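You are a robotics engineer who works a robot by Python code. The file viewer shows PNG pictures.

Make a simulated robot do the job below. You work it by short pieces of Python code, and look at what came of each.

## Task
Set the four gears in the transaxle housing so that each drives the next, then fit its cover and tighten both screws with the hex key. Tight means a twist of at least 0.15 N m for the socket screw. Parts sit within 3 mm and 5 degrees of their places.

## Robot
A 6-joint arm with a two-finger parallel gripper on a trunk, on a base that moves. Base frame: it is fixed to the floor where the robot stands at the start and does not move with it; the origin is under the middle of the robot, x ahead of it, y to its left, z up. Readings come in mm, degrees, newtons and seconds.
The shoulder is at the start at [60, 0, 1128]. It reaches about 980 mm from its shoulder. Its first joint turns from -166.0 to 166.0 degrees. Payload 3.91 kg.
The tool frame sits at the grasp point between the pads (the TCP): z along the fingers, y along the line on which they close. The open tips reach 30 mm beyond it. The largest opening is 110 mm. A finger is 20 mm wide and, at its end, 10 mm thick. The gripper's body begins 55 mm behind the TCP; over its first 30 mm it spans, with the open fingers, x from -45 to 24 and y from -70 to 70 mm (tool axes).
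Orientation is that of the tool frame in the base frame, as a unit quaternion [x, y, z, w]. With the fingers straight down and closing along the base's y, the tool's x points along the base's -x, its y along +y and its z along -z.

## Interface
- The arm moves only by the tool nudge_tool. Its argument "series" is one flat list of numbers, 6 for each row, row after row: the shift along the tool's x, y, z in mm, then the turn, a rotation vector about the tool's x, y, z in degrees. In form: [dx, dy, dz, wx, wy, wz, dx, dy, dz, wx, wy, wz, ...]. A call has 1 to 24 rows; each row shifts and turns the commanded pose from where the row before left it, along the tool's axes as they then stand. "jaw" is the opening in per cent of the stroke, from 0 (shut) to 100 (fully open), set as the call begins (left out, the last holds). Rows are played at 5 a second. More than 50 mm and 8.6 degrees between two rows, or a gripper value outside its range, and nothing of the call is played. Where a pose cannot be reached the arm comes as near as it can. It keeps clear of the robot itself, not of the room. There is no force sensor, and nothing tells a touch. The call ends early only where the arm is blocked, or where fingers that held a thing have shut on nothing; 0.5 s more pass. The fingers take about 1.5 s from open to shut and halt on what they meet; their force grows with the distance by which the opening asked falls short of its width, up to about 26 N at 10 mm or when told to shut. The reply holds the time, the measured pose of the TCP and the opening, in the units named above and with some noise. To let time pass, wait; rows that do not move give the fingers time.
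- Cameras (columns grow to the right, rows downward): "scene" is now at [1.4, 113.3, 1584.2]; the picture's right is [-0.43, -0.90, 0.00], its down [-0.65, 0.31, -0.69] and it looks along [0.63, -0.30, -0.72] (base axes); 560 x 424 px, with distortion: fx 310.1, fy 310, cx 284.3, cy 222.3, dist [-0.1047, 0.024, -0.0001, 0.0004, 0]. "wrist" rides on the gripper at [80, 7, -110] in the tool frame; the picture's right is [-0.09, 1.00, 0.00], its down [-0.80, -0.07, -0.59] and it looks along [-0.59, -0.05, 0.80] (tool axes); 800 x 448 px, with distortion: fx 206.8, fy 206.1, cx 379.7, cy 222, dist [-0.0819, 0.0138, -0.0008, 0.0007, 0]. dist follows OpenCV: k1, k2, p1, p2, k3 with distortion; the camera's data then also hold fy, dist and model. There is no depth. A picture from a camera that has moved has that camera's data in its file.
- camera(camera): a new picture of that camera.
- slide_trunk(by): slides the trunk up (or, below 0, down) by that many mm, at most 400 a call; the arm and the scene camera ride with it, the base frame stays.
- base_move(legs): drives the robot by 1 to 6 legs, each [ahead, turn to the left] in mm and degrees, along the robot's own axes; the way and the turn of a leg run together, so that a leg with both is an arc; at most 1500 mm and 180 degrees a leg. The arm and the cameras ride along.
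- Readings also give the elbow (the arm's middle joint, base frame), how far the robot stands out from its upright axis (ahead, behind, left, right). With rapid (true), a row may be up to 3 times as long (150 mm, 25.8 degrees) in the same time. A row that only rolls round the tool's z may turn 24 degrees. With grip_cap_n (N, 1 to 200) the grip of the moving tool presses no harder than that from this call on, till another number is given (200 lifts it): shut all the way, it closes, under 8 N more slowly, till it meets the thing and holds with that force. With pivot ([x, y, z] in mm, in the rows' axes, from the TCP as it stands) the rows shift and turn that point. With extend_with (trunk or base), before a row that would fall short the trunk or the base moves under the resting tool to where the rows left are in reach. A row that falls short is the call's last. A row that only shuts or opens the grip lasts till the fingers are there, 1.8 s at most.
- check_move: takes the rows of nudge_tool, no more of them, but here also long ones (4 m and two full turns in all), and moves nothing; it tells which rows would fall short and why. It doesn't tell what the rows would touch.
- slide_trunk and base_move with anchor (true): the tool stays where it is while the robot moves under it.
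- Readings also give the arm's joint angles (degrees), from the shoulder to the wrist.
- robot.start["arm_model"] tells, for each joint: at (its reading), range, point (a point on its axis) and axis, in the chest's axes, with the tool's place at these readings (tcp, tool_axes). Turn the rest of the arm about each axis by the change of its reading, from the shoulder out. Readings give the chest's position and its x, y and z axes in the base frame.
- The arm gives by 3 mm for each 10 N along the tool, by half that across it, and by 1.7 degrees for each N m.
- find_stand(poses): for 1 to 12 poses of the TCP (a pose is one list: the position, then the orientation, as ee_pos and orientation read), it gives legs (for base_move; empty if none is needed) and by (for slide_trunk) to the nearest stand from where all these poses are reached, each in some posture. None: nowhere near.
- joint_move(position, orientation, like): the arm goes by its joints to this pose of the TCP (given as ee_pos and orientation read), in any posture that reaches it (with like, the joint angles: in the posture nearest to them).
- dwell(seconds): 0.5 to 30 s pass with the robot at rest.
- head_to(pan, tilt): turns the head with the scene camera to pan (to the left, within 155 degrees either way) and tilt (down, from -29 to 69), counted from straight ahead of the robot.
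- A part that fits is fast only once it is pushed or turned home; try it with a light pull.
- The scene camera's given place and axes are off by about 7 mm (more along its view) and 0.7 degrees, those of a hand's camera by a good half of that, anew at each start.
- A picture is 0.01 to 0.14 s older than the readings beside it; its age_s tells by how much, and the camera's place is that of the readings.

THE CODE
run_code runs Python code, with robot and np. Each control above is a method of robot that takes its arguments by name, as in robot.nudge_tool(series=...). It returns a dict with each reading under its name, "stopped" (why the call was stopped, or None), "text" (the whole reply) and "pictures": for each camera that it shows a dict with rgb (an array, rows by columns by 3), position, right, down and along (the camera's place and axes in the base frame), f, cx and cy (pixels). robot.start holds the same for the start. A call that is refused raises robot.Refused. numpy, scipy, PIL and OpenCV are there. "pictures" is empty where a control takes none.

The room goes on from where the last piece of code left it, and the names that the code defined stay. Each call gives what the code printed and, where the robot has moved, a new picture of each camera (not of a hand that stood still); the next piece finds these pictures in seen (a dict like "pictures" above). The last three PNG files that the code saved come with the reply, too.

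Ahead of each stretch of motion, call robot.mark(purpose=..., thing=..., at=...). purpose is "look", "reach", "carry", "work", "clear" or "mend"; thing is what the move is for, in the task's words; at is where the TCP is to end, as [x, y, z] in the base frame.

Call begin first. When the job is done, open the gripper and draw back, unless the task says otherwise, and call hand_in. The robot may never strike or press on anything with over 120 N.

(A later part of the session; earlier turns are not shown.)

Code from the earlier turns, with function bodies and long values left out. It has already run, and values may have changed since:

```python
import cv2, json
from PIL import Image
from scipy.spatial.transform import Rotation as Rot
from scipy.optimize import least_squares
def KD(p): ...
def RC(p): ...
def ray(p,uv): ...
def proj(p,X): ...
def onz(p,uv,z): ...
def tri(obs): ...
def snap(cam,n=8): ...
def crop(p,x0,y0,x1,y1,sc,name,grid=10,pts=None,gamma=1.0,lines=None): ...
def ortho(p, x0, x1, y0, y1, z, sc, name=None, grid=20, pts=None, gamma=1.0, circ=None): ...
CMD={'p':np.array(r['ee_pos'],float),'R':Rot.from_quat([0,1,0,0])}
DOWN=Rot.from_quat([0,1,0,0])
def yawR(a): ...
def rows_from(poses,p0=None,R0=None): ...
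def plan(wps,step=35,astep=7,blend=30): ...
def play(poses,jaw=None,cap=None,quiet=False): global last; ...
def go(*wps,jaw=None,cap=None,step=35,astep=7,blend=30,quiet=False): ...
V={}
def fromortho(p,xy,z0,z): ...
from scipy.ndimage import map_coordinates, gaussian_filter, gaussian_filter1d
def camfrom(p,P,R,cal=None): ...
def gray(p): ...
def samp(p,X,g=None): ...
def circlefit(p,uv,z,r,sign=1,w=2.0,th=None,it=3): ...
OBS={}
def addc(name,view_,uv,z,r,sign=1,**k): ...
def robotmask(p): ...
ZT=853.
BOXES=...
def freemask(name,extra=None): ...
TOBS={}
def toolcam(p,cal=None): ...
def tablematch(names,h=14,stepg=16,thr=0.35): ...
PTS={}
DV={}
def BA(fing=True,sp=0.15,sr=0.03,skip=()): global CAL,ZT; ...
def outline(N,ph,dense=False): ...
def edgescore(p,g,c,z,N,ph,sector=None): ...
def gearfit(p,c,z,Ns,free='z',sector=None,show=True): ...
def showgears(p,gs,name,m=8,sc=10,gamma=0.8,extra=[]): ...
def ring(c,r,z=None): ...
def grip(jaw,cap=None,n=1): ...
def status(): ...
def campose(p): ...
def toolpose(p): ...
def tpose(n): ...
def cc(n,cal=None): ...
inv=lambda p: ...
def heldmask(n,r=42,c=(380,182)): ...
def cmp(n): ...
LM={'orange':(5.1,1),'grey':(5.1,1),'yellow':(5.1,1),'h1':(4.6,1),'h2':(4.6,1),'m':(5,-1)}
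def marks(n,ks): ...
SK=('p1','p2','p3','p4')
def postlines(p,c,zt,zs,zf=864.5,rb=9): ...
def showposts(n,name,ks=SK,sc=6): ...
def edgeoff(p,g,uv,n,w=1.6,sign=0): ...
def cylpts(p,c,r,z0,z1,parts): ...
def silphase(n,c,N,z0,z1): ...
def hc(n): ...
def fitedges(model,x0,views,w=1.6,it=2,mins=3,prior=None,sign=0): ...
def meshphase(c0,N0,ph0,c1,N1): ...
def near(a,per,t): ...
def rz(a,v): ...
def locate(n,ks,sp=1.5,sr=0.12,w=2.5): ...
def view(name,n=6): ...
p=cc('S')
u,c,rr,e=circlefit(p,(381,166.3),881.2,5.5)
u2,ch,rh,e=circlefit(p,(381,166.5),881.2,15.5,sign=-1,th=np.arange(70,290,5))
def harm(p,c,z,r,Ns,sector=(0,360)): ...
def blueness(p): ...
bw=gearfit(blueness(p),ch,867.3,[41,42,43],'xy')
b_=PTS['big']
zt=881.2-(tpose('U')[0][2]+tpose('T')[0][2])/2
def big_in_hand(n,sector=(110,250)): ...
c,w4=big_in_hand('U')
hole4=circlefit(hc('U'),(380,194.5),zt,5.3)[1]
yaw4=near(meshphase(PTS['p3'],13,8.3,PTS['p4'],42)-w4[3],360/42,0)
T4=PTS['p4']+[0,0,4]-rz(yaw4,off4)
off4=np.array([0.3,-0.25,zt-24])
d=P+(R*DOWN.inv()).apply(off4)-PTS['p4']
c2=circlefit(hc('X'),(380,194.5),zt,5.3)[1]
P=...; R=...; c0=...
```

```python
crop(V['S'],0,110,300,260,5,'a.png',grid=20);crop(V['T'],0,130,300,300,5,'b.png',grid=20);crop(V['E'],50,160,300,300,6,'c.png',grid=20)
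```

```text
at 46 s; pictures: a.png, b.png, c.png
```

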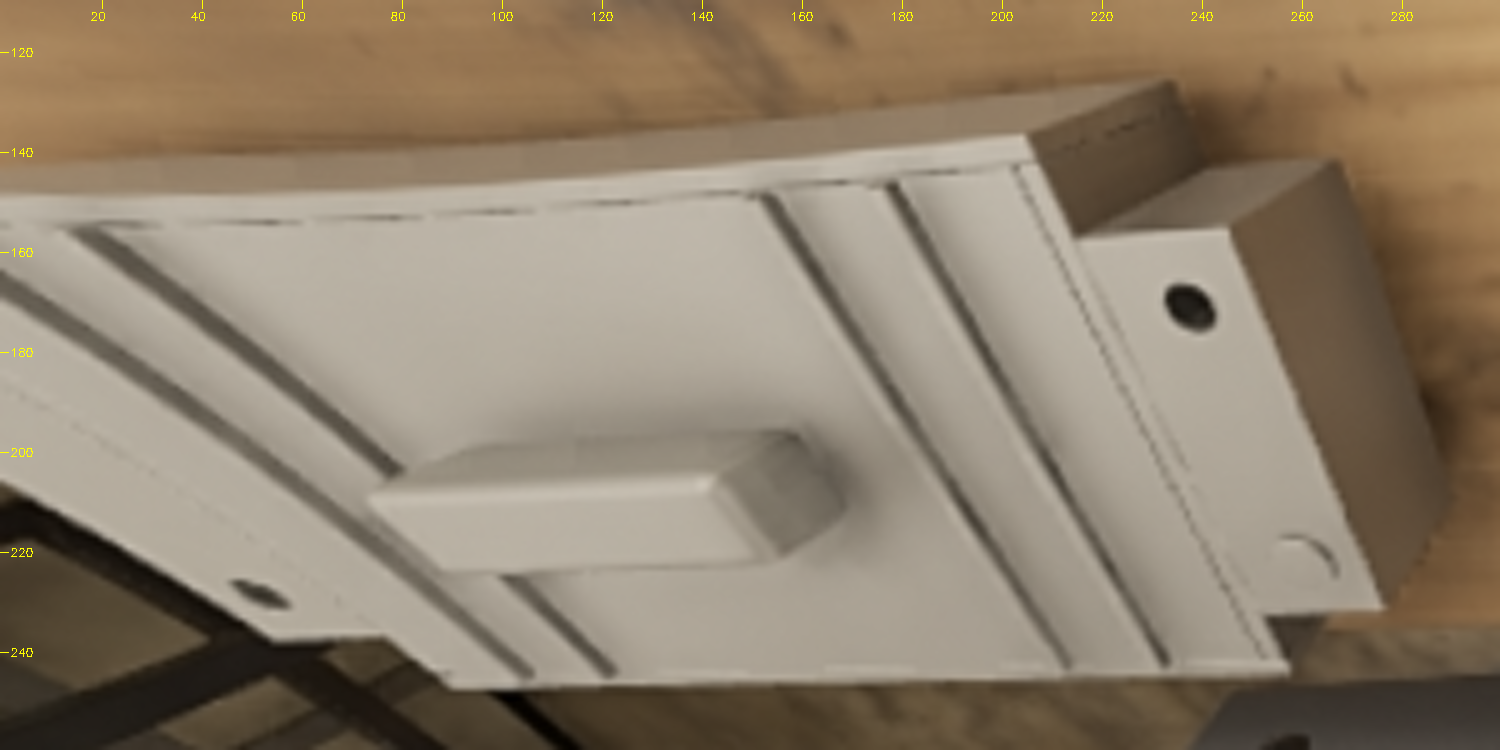

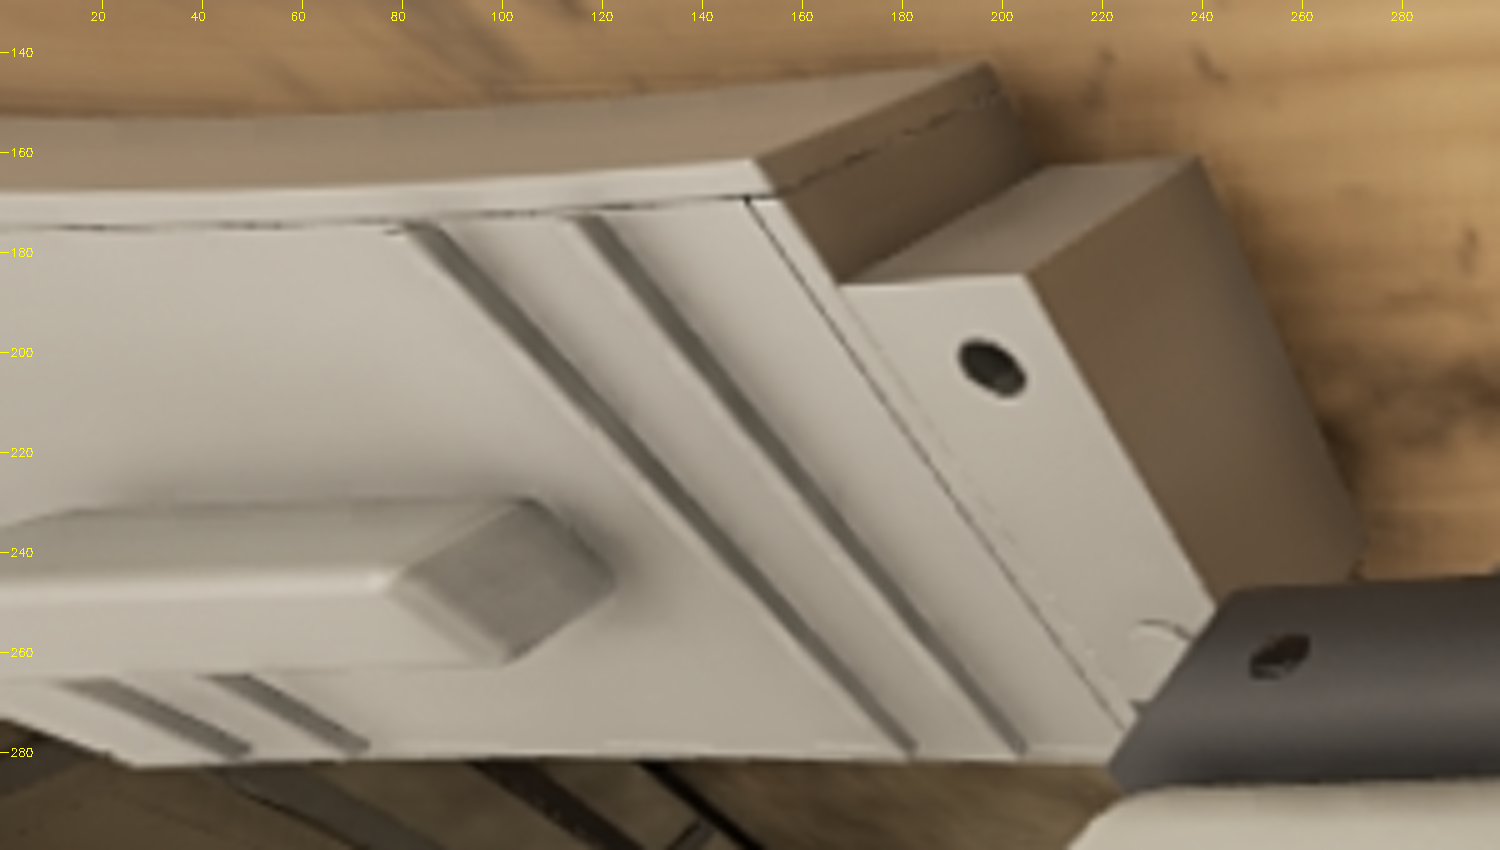

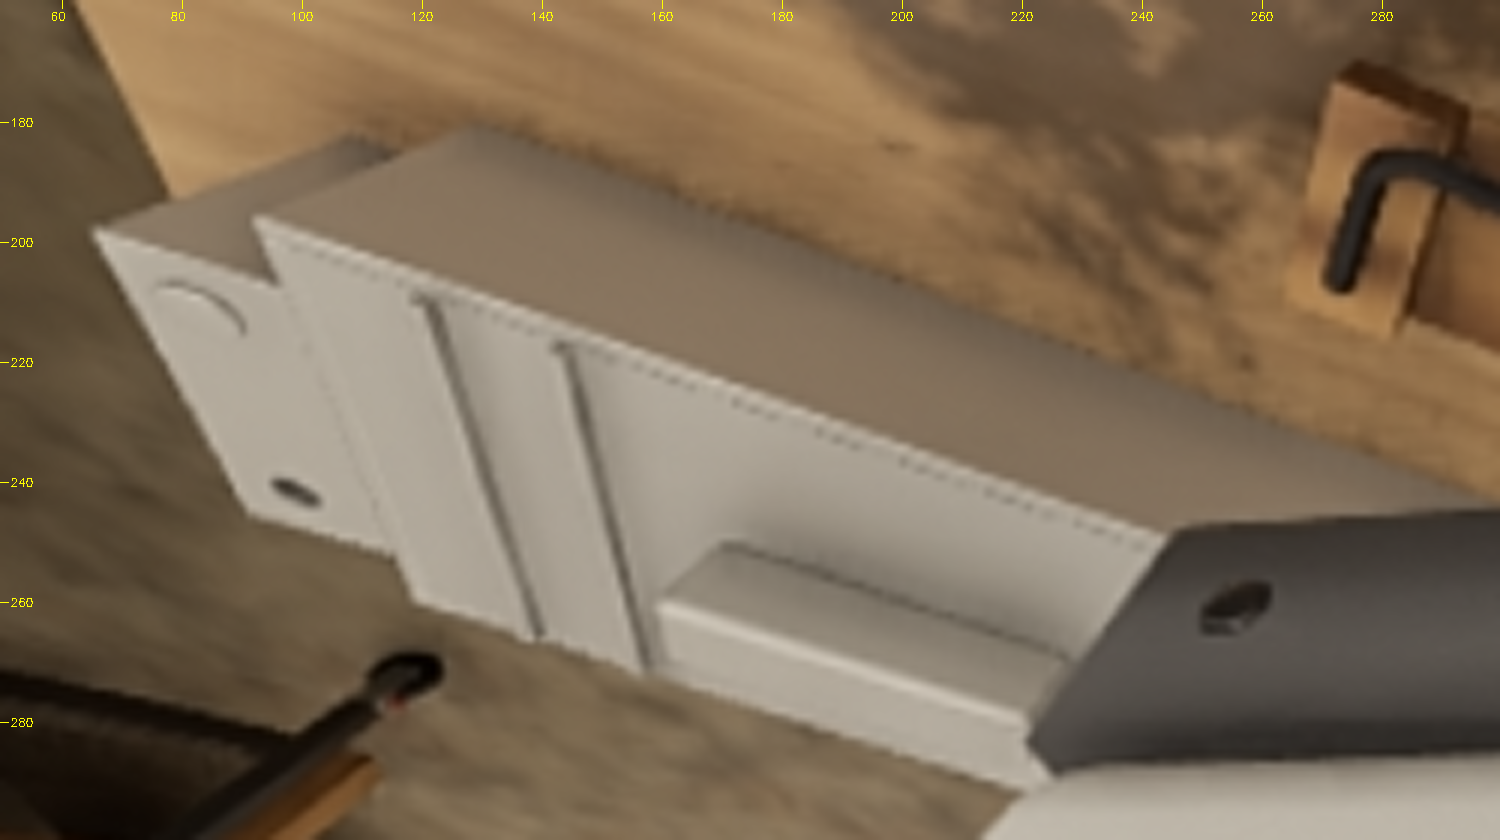

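```python
def T3d(**o):
    X,e=tri([(cc(k),v) for k,v in o.items()]); print(X,e); return X
c1=T3d(S=(237.7,171),T=(198,203.2)); c2=T3d(S=(51.5,228.3),E=(99,241.7))
zc=(c1[2]+c2[2])/2
print('hole dist',np.linalg.norm(c1-c2),np.linalg.norm(PTS['h1']-PTS['h2']),np.degrees(np.arctan2(*(c1-c2)[1::-1])),np.degrees(np.arctan2(*(PTS['h1']-PTS['h2'])[1::-1])),(c1+c2)/2)
T3d(S=(142,206),T=(76.5,245.5));T3d(S=(155,221.5),T=(101,262));T3d(S=(73.5,209),E=(159.5,260))
print(onz(cc('S'),[(159,195.5),(169.5,210),(96,198)],zc))
print(onz(cc('S'),[(205,136.5),(258,244),(245,155),(276.5,231)],zc),onz(cc('E'),[(92,195.5)],zc))
print(onz(cc('A'),[(254.7,36.5),(543,16.3),(505.5,158.5),(291,168.5)],897.3))
```

```text
[ 798.85 -178.81  901.53] [array([0., 0.]), array([-0.1, -0.1])]
[ 848.92 -450.72  901.51] [array([-0.2,  0.1]), array([ 0.2, -0.1])]
hole dist 276.4817686183433 275.8025740213955 100.43416307761692 99.84009143926961 [ 823.89 -314.76  901.52]
[ 815.46 -274.58  922.64] [array([-0.1, -0.1]), array([0.2, 0.1])]
[ 834.59 -276.75  921.13] [array([0.2, 0.1]), array([-0.3, -0.1])]
[ 814.72 -353.65  921.17] [array([-0.1,  0.1]), array([ 0.1, -0. ])]
[[ 816.1  -277.08  901.52]
 [ 833.67 -277.45  901.52]
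 [ 813.37 -353.74  901.52]]
[[ 767.02 -193.75  901.52]
 [ 885.67 -196.81  901.52]
 [ 785.47 -165.6   901.52]
 [ 868.2  -167.52  901.52]] [[ 760.75 -431.66  901.52]]
[[ 488.31 -295.04  897.3 ]
 [ 495.46  -60.05  897.3 ]
 [ 613.95  -63.43  897.3 ]
 [ 605.87 -300.59  897.3 ]]
at 46 s; pictures: none, as the robot has not moved
```

```python
PTS['c1']=c1;PTS['c2']=c2;LM['c1']=LM['c2']=(4.6,1)
robot.mark(purpose='clear',thing='large grey gear',at=[545,-245,995])
grip(42)
view('Z')
robot.mark(purpose='reach',thing='cover',at=[824,-315,935])
go(([547,-245,1000],),([820,-314,992],yawR(-1.5)),([824.3,-315,935],),step=45,blend=35,jaw=93)
view('a');BOXES.pop('big')
marks('a',['c1','c2'])
crop(V['a'],100,60,660,260,3,'a.png',grid=20)
SC=snap('scene',8);crop(SC,240,220,400,330,8,'b.png')
```

```text
t 46.3 cmd [ 545.33 -244.63  949.4 ] err [-0.53 -1.47  0.1 ] rot [-0.23 -0.12 -0.25] open 46.5 q [36.8, 26.3, 0.0, 127.4, -0.2, 26.1, -40.3]
t 48.9 cmd [ 824.3 -315.   935. ] err [ 0.4 -1.4 -0.6] rot [-0.   -0.11  0.12] open 102.8 q [27.5, 56.9, 0.0, 66.8, 0.0, 56.2, -26.2]
c1 a [561.86 139.39] [ 798.53 -180.04  901.53] 4.58 0.06
c2 a [239.96 225.01] [ 848.42 -451.09  901.51] 4.39 0.05
at 49 s; pictures: scene, wrist, a.png, b.png
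```

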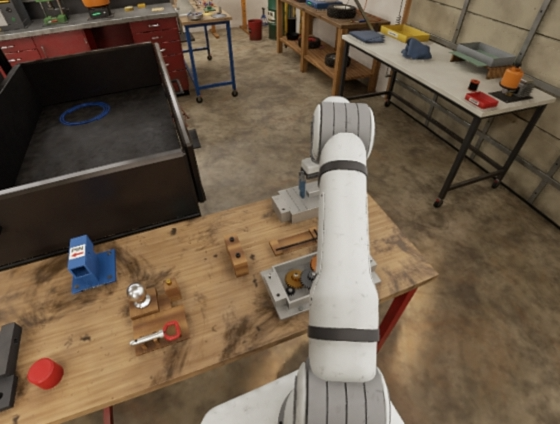

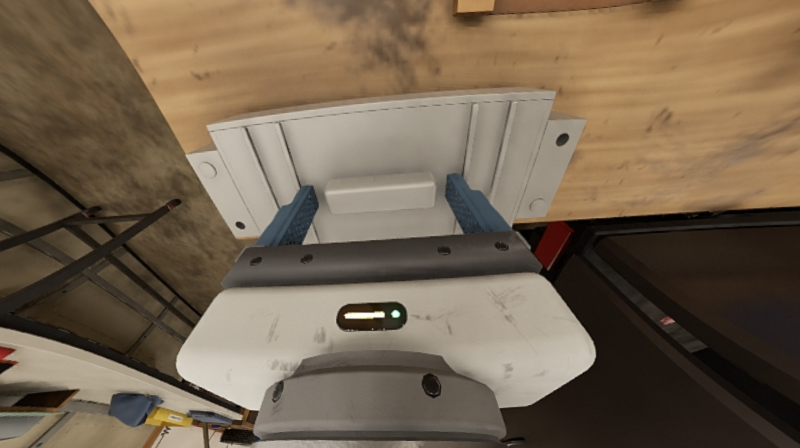

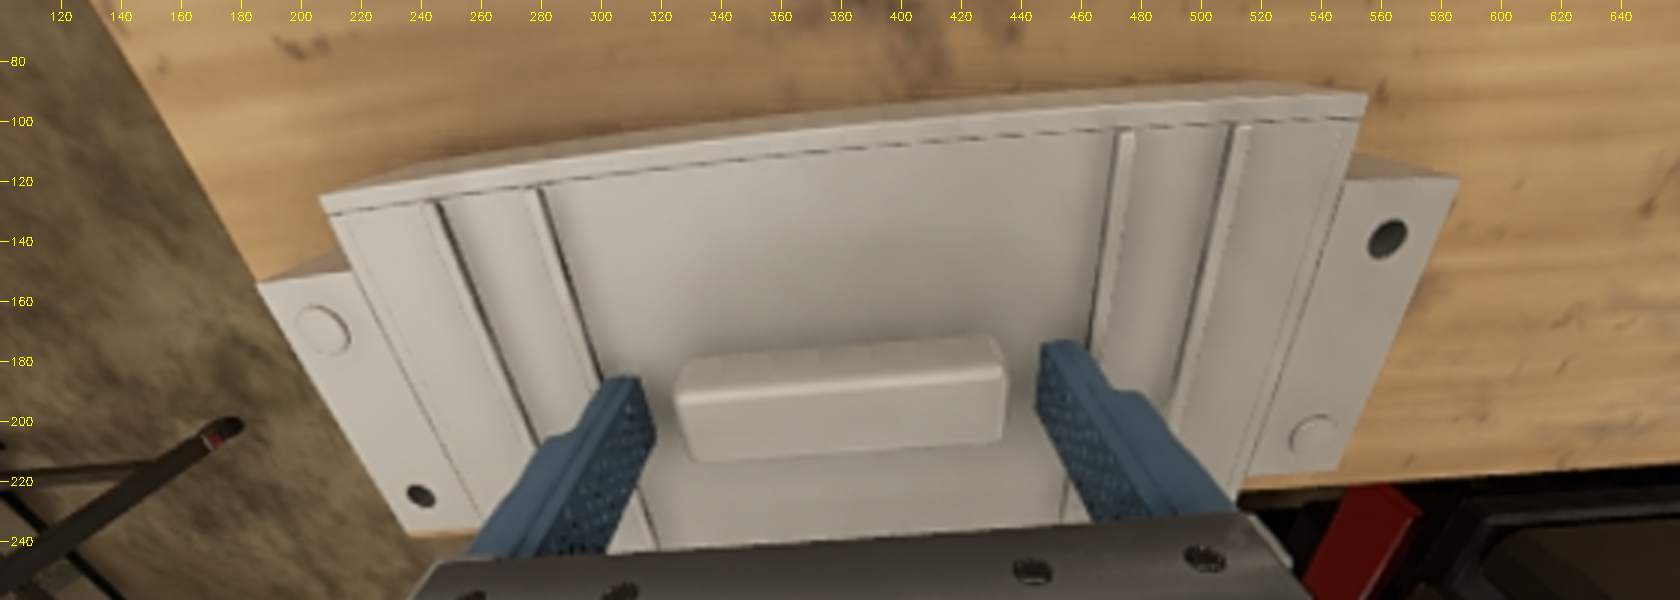

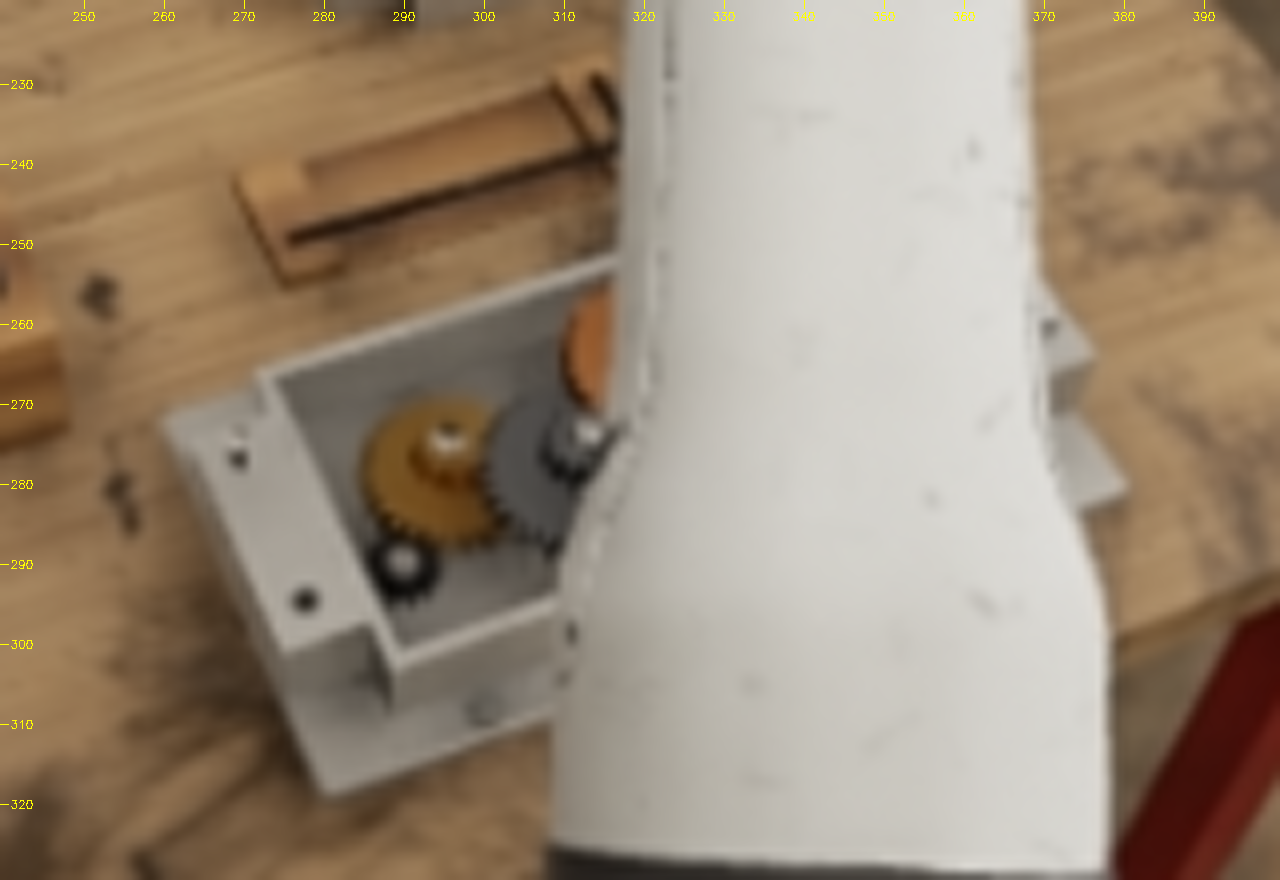

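```python
import time
grip(0)
view('b')
t0=time.time()
for n in 'KLMN': 
    V[n].setdefault('mask',np.zeros((448,800),np.uint8))
def addmask(n,c,r):
    m=V[n].setdefault('mask',np.zeros((448,800),np.uint8))
    for z in (857,868,882): cv2.fillPoly(m,[proj(cc(n),ring(c,r,z)).astype(np.int32)],1)
for n in 'FGHKLMN': addmask(n,PTS['orange'],44)
for n in 'I': addmask(n,PTS['grey'],40)
for n in 'ST': addmask(n,PTS['big'],50)
OBS['c1'].update(S=circlefit(cc('S'),(237.7,171),901.5,4.6)[0],T=circlefit(cc('T'),(198,203.2),901.5,4.6)[0])
OBS['c2'].update(S=circlefit(cc('S'),(51.5,228.3),901.5,4.6)[0],E=circlefit(cc('E'),(99,241.7),901.5,4.6)[0])
MAPV=['W1','A','B','C','E','F','I','K','N','P','W','S','T','a']
tablematch(MAPV);print(time.time()-t0)
BA(True,sp=0.6,sr=0.1,skip=SK);print(time.time()-t0)
```

```text
t 50.2 cmd [ 824.3 -315.   935. ] err [ 0.6 -0.4 -0.7] rot [-0.   -0.11  0.12] open 79.7 q [27.5, 56.8, 0.0, 67.0, 0.1, 56.1, -26.2]
88 {'W1': 48, 'A': 18, 'B': 6, 'C': 4, 'E': 14, 'F': 14, 'I': 25, 'K': 34, 'N': 13, 'P': 49, 'W': 48, 'S': 13, 'T': 9, 'a': 0}
1.5629968643188477
cal [ -4.31  -0.03  -5.02   0.14   0.14  -0.02 857.41   9.41   0.16] sd [0.31 0.2  0.85 0.04 0.06 0.06 0.87 0.17 0.7 ] cost 88.65185375431614
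A 24 rms 0.06 [-0.58 -0.02 -0.16 -0.    0.04 -0.05]
B 11 rms 0.06 [-0.56 -0.72 -1.2  -0.12 -0.06  0.09]
C 6 rms 0.03 [ 0.37 -0.4   0.3  -0.03  0.03 -0.07]
E 19 rms 0.12 [-0.1  -0.16 -0.61 -0.01 -0.04  0.03]
F 17 rms 0.11 [-0.69 -1.39  0.6   0.06  0.07 -0.13]
G 3 rms 0.06 [-0.4   0.03  0.35  0.02  0.   -0.11]
H 3 rms 0.06 [ 0.01  0.54 -0.25  0.05 -0.   -0.1 ]
I 27 rms 0.06 [ 0.13 -0.23 -0.37 -0.04 -0.02 -0.  ]
K 38 rms 0.10 [ 0.49  0.18 -0.49  0.01  0.02  0.47]
L 4 rms 0.05 [ 0.05  0.6  -0.   -0.    0.01  0.02]
M 4 rms 0.08 [ 0.2  -0.16 -0.26  0.02 -0.    0.08]
N 15 rms 0.06 [-0.06  0.06 -0.49 -0.01 -0.03 -0.06]
P 52 rms 0.06 [ 0.29  0.39  0.23  0.08 -0.01 -0.01]
Q 3 rms 0.13 [-0.18  0.06  1.7   0.06 -0.   -0.06]
R 3 rms 0.02 [ 0.23  0.11 -0.21  0.   -0.01  0.02]
S 15 rms 0.07 [-0.05 -0.39  0.03 -0.04  0.04 -0.03]
T 10 rms 0.03 [-0.51  0.18  0.67 -0.01 -0.   -0.01]
W 51 rms 0.06 [ 1.37  0.51 -0.36  0.    0.   -0.08]
W1 53 rms 0.08 [-0.03  0.19  0.13 -0.01 -0.01  0.07]
X 3 rms 0.08 [ 0.24 -0.41  1.54 -0.02 -0.02  0.07]
Y 3 rms 0.04 [ 0.09  0.41 -0.12 -0.01 -0.    0.07]
a 2 rms 0.01 [-0.04  0.15 -0.06 -0.    0.    0.03]
orange [577.66  54.96 881.03]
grey [ 576.03 -403.34  881.07]
yellow [ 688.19 -398.95  880.94]
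h1 [527.63 -44.25 897.26]
h2 [ 574.41 -315.98  897.16]
m [538.29 -83.34 879.58]
c1 [ 798.64 -179.55  901.45]
c2 [ 848.14 -450.86  901.45]
12.597830772399902
at 50 s; pictures: scene, wrist
```

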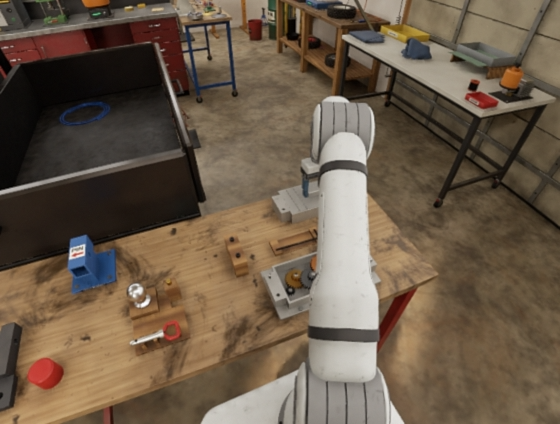

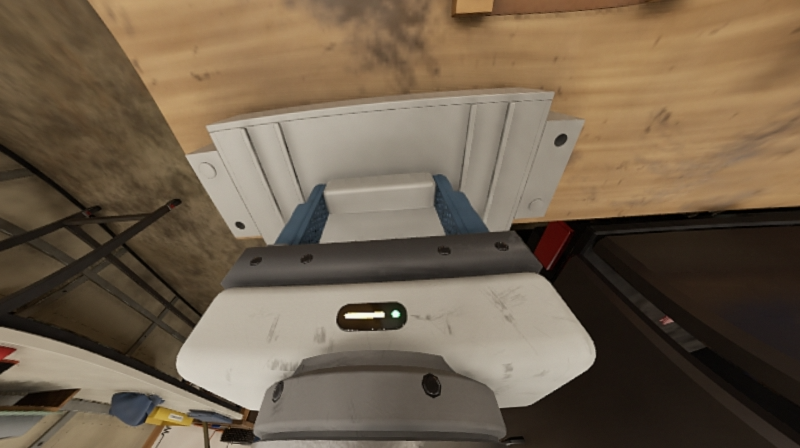

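```python
HC=(PTS['h1']+PTS['h2'])/2
d1=T3d(A=(534.3,131),B=(747,210),E=(476.3,205.5));d2=T3d(A=(240.5,81.3),W=(304,144.8))
def seg(a,b,n): 
    a=np.array(a,float);b=np.array(b,float);t=np.linspace(0.08,0.92,n)[:,None]; return a+(b-a)*t,np.tile((b-a)/np.linalg.norm(b-a),(n,1))
def cat(L): return np.vstack([l[0] for l in L]),np.vstack([l[1] for l in L])
def coveredges(W,L,w,l):
    return cat([seg((-W,-L,0),(-W,L,0),30),seg((-w,L,0),(-w,l,0),6),seg((-w,-L,0),(-w,-l,0),6),seg((-w,l,0),(w,l,0),14),seg((-w,-l,0),(w,-l,0),14),
       seg((w,L,0),(w,l,0),6),seg((w,-L-8,0),(w,-l,0),5),seg((-W,L,0),(-w,L,0),5),seg((-W,-L,0),(-w,-L,0),5)])
def place(E,t,R): return R.apply(E[0])+t,R.apply(E[1])
Rz=lambda a:Rot.from_euler('z',a,degrees=True)
CC=(PTS['c1']+PTS['c2'])/2
x,e,n_=fitedges(lambda p,x:place(coveredges(*x[:4]),CC+[x[5],x[6],0],Rz(x[4])),[59.3,119,41.5,147.5,-1.5,0,0],['a'],it=3);print('cover',x,e,n_)
CDIM=x[:4];cyaw=x[4];CH=Rz(-cyaw).apply(PTS['c1']-CC);print(CH)
def rimedges(W,L,w,l): return cat([seg((-W,-L,0),(-W,L,0),30),seg((W,-L,0),(W,L,0),30),seg((-w,l,0),(w,l,0),14),seg((-w,-l,0),(w,-l,0),14),seg((-w,L+8,0),(-w,l,0),6),seg((-w,-L-8,0),(-w,-l,0),6),seg((w,L+8,0),(w,l,0),6),seg((w,-L-8,0),(w,-l,0),6)])
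x,e,n_=fitedges(lambda p,x:place(rimedges(*x[:4]),HC+[x[5],x[6],0],Rz(x[4])),[59.3,119,41.5,147.5,-1.9,0,0],['A'],it=3);print('housing',x,e,n_)
ang=lambda v:np.degrees(np.arctan2(v[1],v[0]))
hyaw=ang(PTS['h1']-PTS['h2'])-ang(CH);print(hyaw,HC)
def cover_in_hand(n,x0):
    p=hc(n); x=np.array(x0,float); E0=coveredges(*CDIM); g=gray(p)
    for it in range(3):
        R=Rot.from_rotvec(np.radians(x[3:])); Hs=R.apply([CH,-CH])+x[:3]
        ho=np.array([circlefit(p,proj(p,h)[0],h[2],4.55)[0] for h in Hs])
        X,T=place(E0,x[:3],R); uv=proj(p,X); t=proj(p,X+0.1*T)-uv; nn=np.c_[t[:,1],-t[:,0]]; nn/=np.linalg.norm(nn,axis=1)[:,None]
        o,s_=edgeoff(p,g,uv,nn,2.0); ok=s_>4; e=uv+nn*o[:,None]
        def F(x):
            R=Rot.from_rotvec(np.radians(x[3:]))
            return np.r_[((proj(p,place(E0,x[:3],R)[0])-e)*nn).sum(1)[ok],4*(proj(p,R.apply([CH,-CH])+x[:3])-ho).ravel()]
        f=least_squares(F,x,loss='soft_l1',f_scale=0.3); x=f.x
    print(n,'cover in hand',x,np.median(abs(f.fun)),ok.sum(),ho.ravel()); return x
xa=cover_in_hand('a',[0,0,-33,0,0,0]);xb=cover_in_hand('b',xa)
yc=hyaw-xb[5]; TC=np.r_[HC[:2]-rz(yc,xb[:3])[:2],916+44-xb[2]];print(yc,TC)
robot.mark(purpose='carry',thing='cover',at=[TC[0],TC[1],974.5])
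go(([824,-315,1000],),([700,-235,1032],),([TC[0],TC[1],1036],yawR(yc)),(TC+[0,0,22],),step=35,blend=25)
view('c');xc=cover_in_hand('c',xb)
crop(V['c'],130,30,650,250,3,'a.png',grid=20)
```

```text
[582.48 -49.12 911.59] [array([0.8, 0.1]), array([ 0.2, -0.2]), array([-0.6, -0.3])]
[ 518.3  -313.36  910.67] [array([-0.,  0.]), array([ 0., -0.])]
cover [ 59.83 118.38  41.96 147.98  -1.34   0.02   0.06] 0.11846431152387649 88
[-27.92 135.04   0.  ]
housing [ 59.5  159.12  42.26 147.86  -1.94   0.07   0.2 ] 0.2077429451248574 85
-1.9136016819134483 [ 551.02 -180.11  897.21]
a cover in hand [ -1.54   0.79 -33.64  -0.1    0.01  -0.07] 0.11561690180553093 91 [561.85 139.39 239.97 225.02]
b cover in hand [ -1.14   0.02 -34.17  -0.12   0.2   -0.07] 0.1103283350460576 90 [560.21 139.79 239.8  225.02]
-1.839829818927152 [ 552.15 -180.17  994.17]
t 53.3 cmd [ 552.15 -180.17 1016.17] err [-0.35 -0.13  0.83] rot [0.   0.   0.01] open 79.7 q [28.4, 14.8, 0.0, 130.7, 0.0, 34.6, -26.6]
c cover in hand [ -1.14  -0.11 -34.18  -0.06   0.26  -0.08] 0.1046740999938105 90 [560.18 139.75 239.74 225.03]
at 53 s; pictures: scene, wrist, a.png
```

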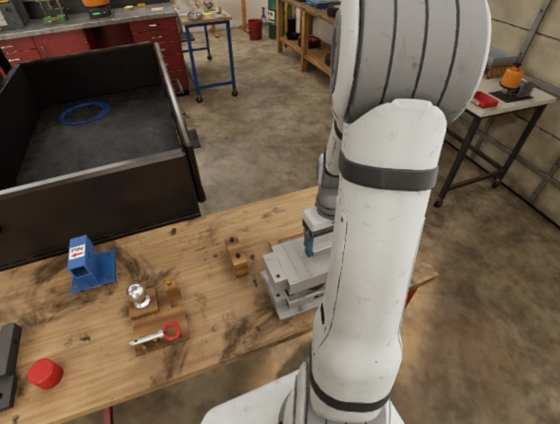

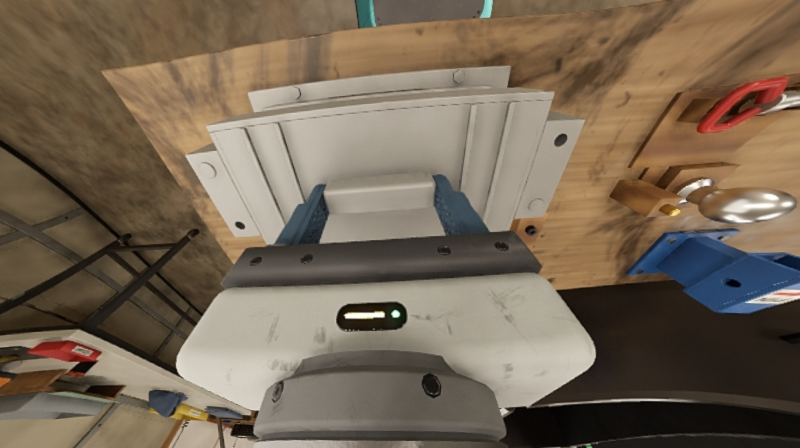

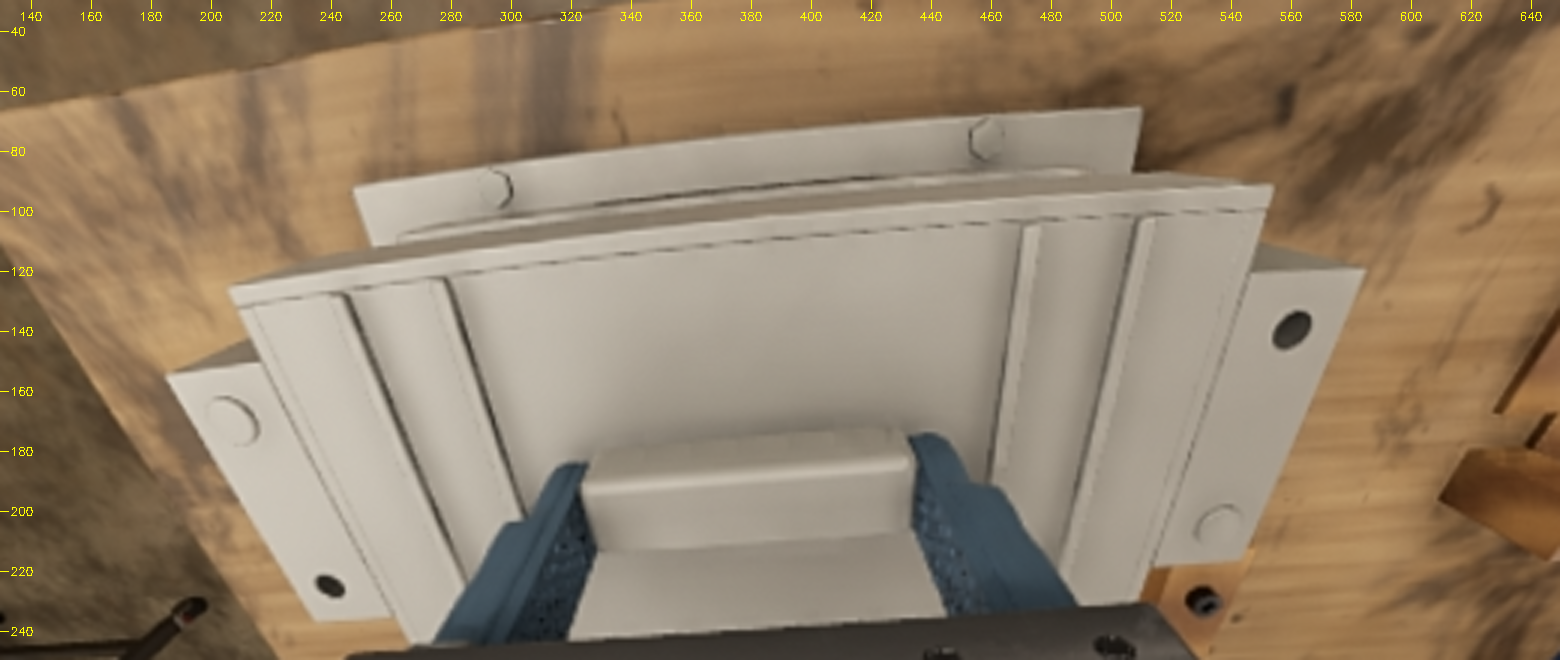

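```python
REF=['A','E','F','I','K','N','P','W']
def tlocate(n,ks=(),ref=None,sp=1.5,sr=0.15):
    ref=REF if ref is None else ref; save=dict(TOBS)
    for it in range(2):
        import io,contextlib
        with contextlib.redirect_stdout(io.StringIO()): tablematch(ref+[n],stepg=10)
        X=[];U=[]
        for o in TOBS.values():
            if n in o: X.append(np.median([onz(cc(v),[u],ZT)[0] for v,u in o.items() if v!=n],0));U.append(o[n])
        wt=[1/0.25]*len(X)
        for k in ks:
            X.append(PTS[k]);U.append(circlefit(cc(n),proj(cc(n),PTS[k])[0],PTS[k][2],*LM[k])[0]);wt.append(1/0.1)
        P,R=toolpose(V[n]);wt=np.array(wt)[:,None]
        def F(e): return np.r_[((proj(camfrom(V[n],P+e[:3],Rot.from_rotvec(np.radians(e[3:]))*R),X)-np.array(U))*wt).ravel(),e[:3]/sp,e[3:]/sr]
        f=least_squares(F,np.zeros(6),loss='soft_l1',f_scale=1.5); DV[n]=f.x
    TOBS.clear();TOBS.update(save)
    print(len(X),'pts rms px',np.sqrt(((f.fun[:-6].reshape(-1,2)/wt)**2).mean()).round(2),'sd',np.sqrt(np.diag(np.linalg.inv(f.jac.T@f.jac))));cmp(n);return tpose(n)
def covermask(n,x):
    m=np.zeros((448,800),np.uint8);R=Rot.from_rotvec(np.radians(x[3:]))
    for z in (0,-22,-44):
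        cs=np.array([(-64,-152,z),(-64,152,z),(64,152,z),(64,-152,z),(-64,-152,z)],float);t=np.linspace(0,1,15)[:,None]
        cv2.fillPoly(m,[proj(hc(n),R.apply(np.vstack([cs[i]+(cs[i+1]-cs[i])*t for i in range(4)]))+x[:3]).astype(np.int32)],1)
    V[n]['mask']=m
def cover_state(n):
    x=cover_in_hand(n,xb);covermask(n,x);P,R=tlocate(n);Q=R*DOWN.inv();Rc=Q*Rot.from_rotvec(np.radians(x[3:]))
    d=P+Q.apply(x[:3])+Rc.apply([0,0,-44])-HC; a=np.degrees((Rc*Rz(-hyaw)).as_rotvec());print('cover bottom - rim',d,a);return d,a
d,a_=cover_state('c')
if np.linalg.norm(d[:2])<3:
    yc-=a_[2]
    go((CMD['p']-d+[0,0,18],yawR(yc)),step=15)
    view('d');d,a_=cover_state('d')
    crop(V['d'],130,30,650,250,3,'a.png',grid=20)
```

```text
c cover in hand [ -1.14  -0.11 -34.18  -0.06   0.26  -0.08] 0.1046740999938105 90 [560.18 139.75 239.74 225.03]
45 pts rms px 0.07 sd [0.36 0.3  0.21 0.04 0.13 0.01]
c cam [-0.69 -0.44 -1.74] [ 0.07  0.19 -0.  ] ee [-0.35 -0.13  0.83] vis [-0.22 -0.09 -0.13] [0.08 0.06 0.1 ]
cover bottom - rim [-0.5  -0.15 40.65] [0.03 0.31 0.09]
t 55.2 cmd [ 552.66 -180.02  993.51] err [ 0.64 -1.28  0.79] rot [0.  0.  0.1] open 79.7 q [28.3, 17.7, 0.0, 131.3, -0.1, 31.1, -26.5]
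d cover in hand [ -1.14  -0.12 -34.17  -0.06   0.25  -0.08] 0.12468682118930642 91 [560.17 139.76 239.73 225.03]
56 pts rms px 0.06 sd [0.14 0.28 0.08 0.04 0.06 0.01]
d cam [ 2.05 -1.5   1.  ] [0.07 0.13 0.23] ee [ 0.64 -1.28  0.79] vis [ 0.62 -0.53  0.58] [0.11 0.12 0.2 ]
cover bottom - rim [ 0.75 -0.42 18.71] [0.06 0.38 0.11]
at 55 s; pictures: scene, wrist, a.png
```

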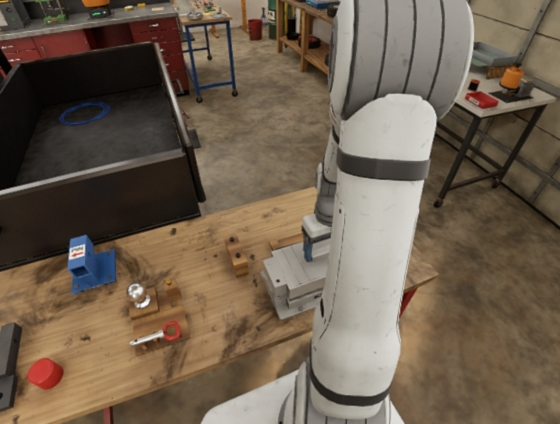

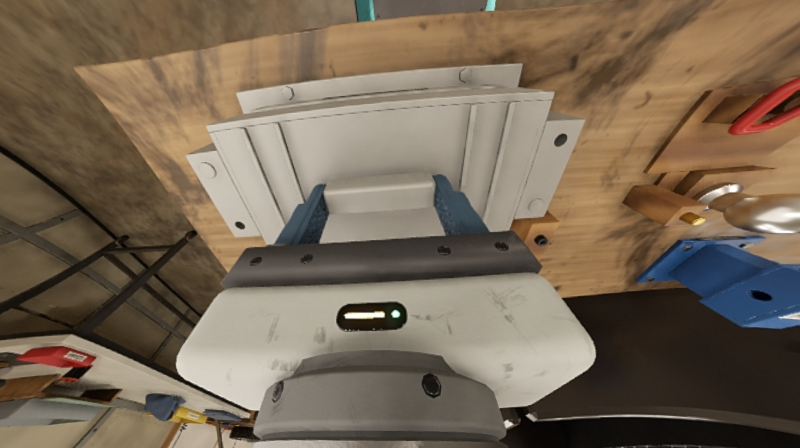

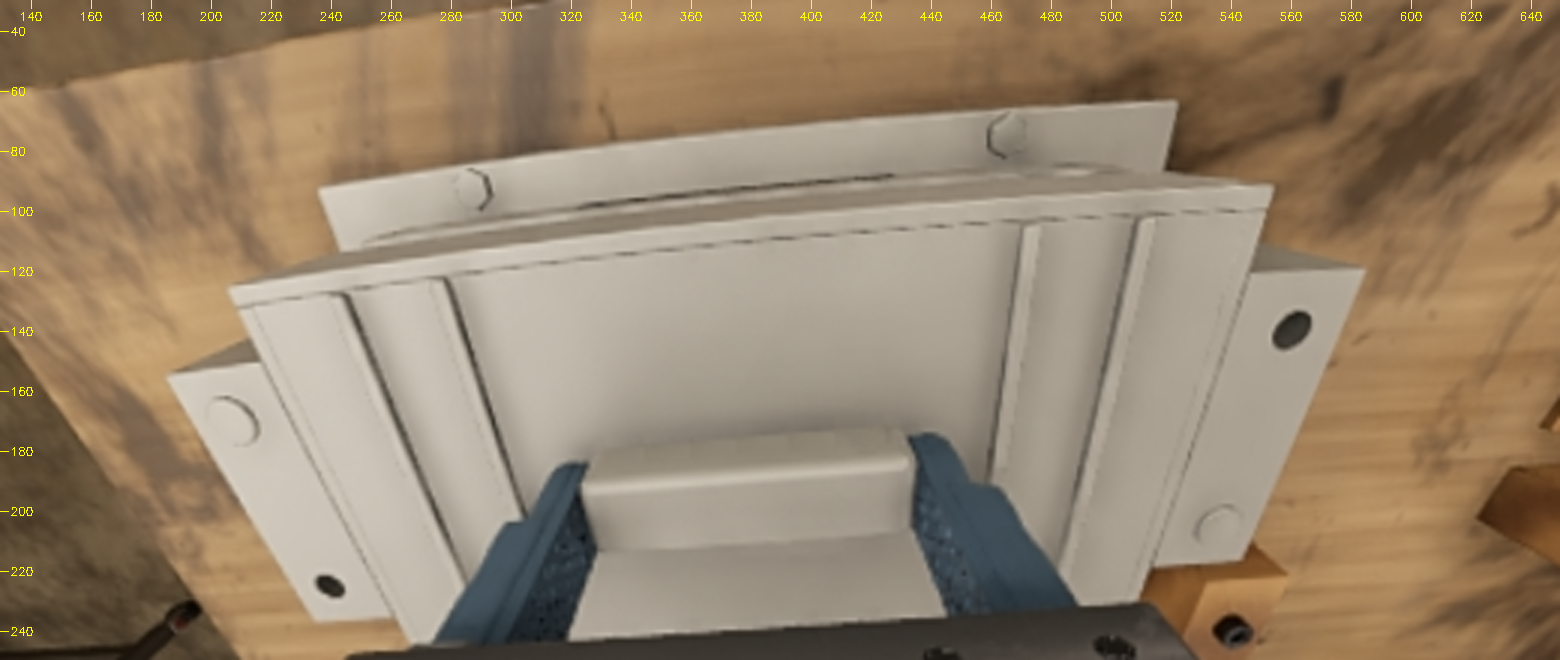

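```python
yc-=a_[2]
c0=CMD['p']-[d[0],d[1],0]
play([(c0+[0,0,-z],yawR(yc)) for z in (1.5,3.5,6,9,12)])
view('e');d,a_=cover_state('e')
if d[2]<8.5 and np.abs(a_).max()<0.8:
    robot.mark(purpose='work',thing='cover, pressed home on the housing',at=[552,-180,974])
    c0=CMD['p'].copy();h=d[2]+3
    play([(c0+[0,0,-z*h],yawR(yc)) for z in (0.3,0.55,0.75,0.9,1)])
    view('f');d,a_=cover_state('f')
    crop(V['f'],130,30,650,250,3,'a.png',grid=20)
```

```text
t 56.5 cmd [ 551.9  -179.61  981.51] err [ 0.6  -0.29  0.79] rot [0.   0.   0.21] open 79.7 q [28.2, 19.3, 0.0, 131.8, -0.1, 29.1, -26.4]
e cover in hand [ -1.11  -0.15 -34.18  -0.04   0.23  -0.08] 0.10449443382737576 91 [560.15 139.75 239.74 225.03]
78 pts rms px 0.05 sd [0.1  0.22 0.05 0.03 0.04 0.01]
e cam [ 0.72 -1.39  0.73] [0.01 0.11 0.29] ee [ 0.6  -0.29  0.79] vis [ 0.8  -0.22  1.07] [0.08 0.13 0.32]
cover bottom - rim [0.21 0.25 7.19] [0.05 0.36 0.12]
t 57.6 cmd [ 551.9  -179.61  971.32] err [ 0.6  -0.19  5.08] rot [0.   0.   0.09] open 79.7 q [28.2, 20.2, 0.0, 131.9, -0.1, 28.0, -26.3]
f cover in hand [ -1.07  -0.14 -34.32  -0.06   0.01  -0.06] 0.11267468945939903 91 [559.89 139.68 239.76 225.07]
91 pts rms px 0.07 sd [0.09 0.2  0.05 0.03 0.04 0.01]
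f cam [ 0.52 -0.15  5.57] [-0.04  0.15  0.17] ee [ 0.6  -0.19  5.08] vis [ 0.19 -0.4   4.17] [0.1  0.17 0.21]
cover bottom - rim [-0.24  0.09 -0.04] [0.04 0.18 0.03]
at 58 s; pictures: scene, wrist, a.png
```

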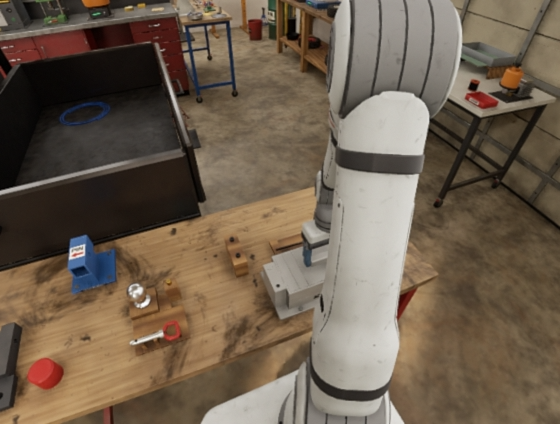

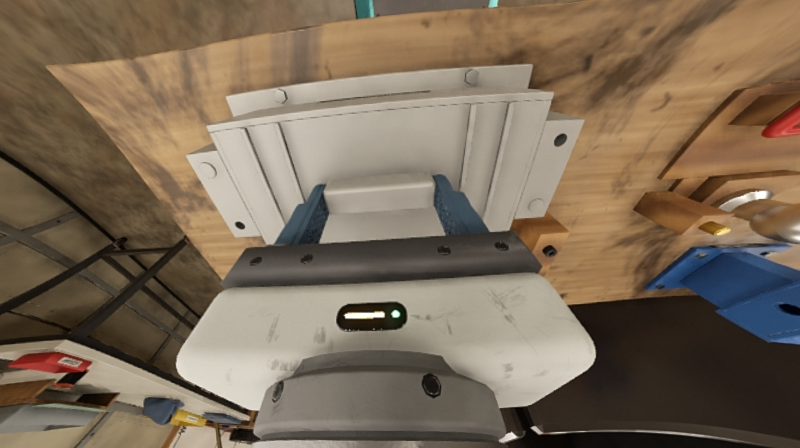

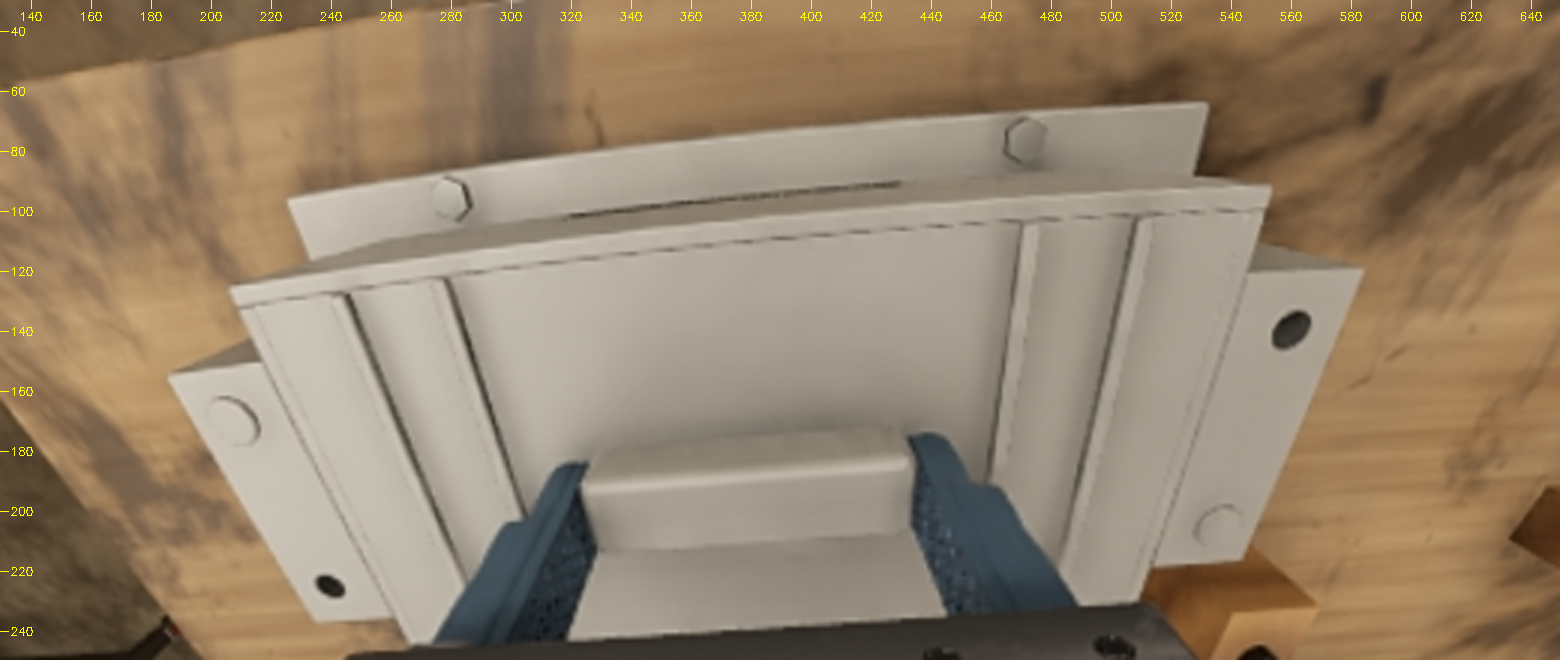

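```python
def tile(specs,name,sc=8,gamma=0.6,grid=10):
    ims=[]
    for sp_ in specs:
        n,u,v,h=sp_[:4]; p=V[n] if isinstance(n,str) else n; u=int(round(u));v=int(round(v)); s_=max(1,int(round(sc*25/h)))
        crop(p,max(0,u-h),max(0,v-h),min(800,u+h),v+h,s_,'_t.png',gamma=gamma,grid=grid,lines=sp_[4] if len(sp_)>4 else None); ims.append(np.array(Image.open('_t.png')))
    import os; os.remove('_t.png')
    Hh=max(i.shape[0] for i in ims); Image.fromarray(np.hstack([np.pad(i,((0,Hh-i.shape[0]),(0,4),(0,0))) for i in ims])).save(name)
tile([('S',480,46,25),('T',534,36,33),('A',546,245,12),('A',566,208,12)],'a.png')
tile([('f',549,251,12),('c',531,230,12),('R',576,277,12),('Y',596,281,12)],'b.png')
tile([('A',360,212,20),('E',280,196,20),('B',510,212,20),('T',30,30,30)],'c.png')
```

```text
at 58 s; pictures: a.png, b.png, c.png
```

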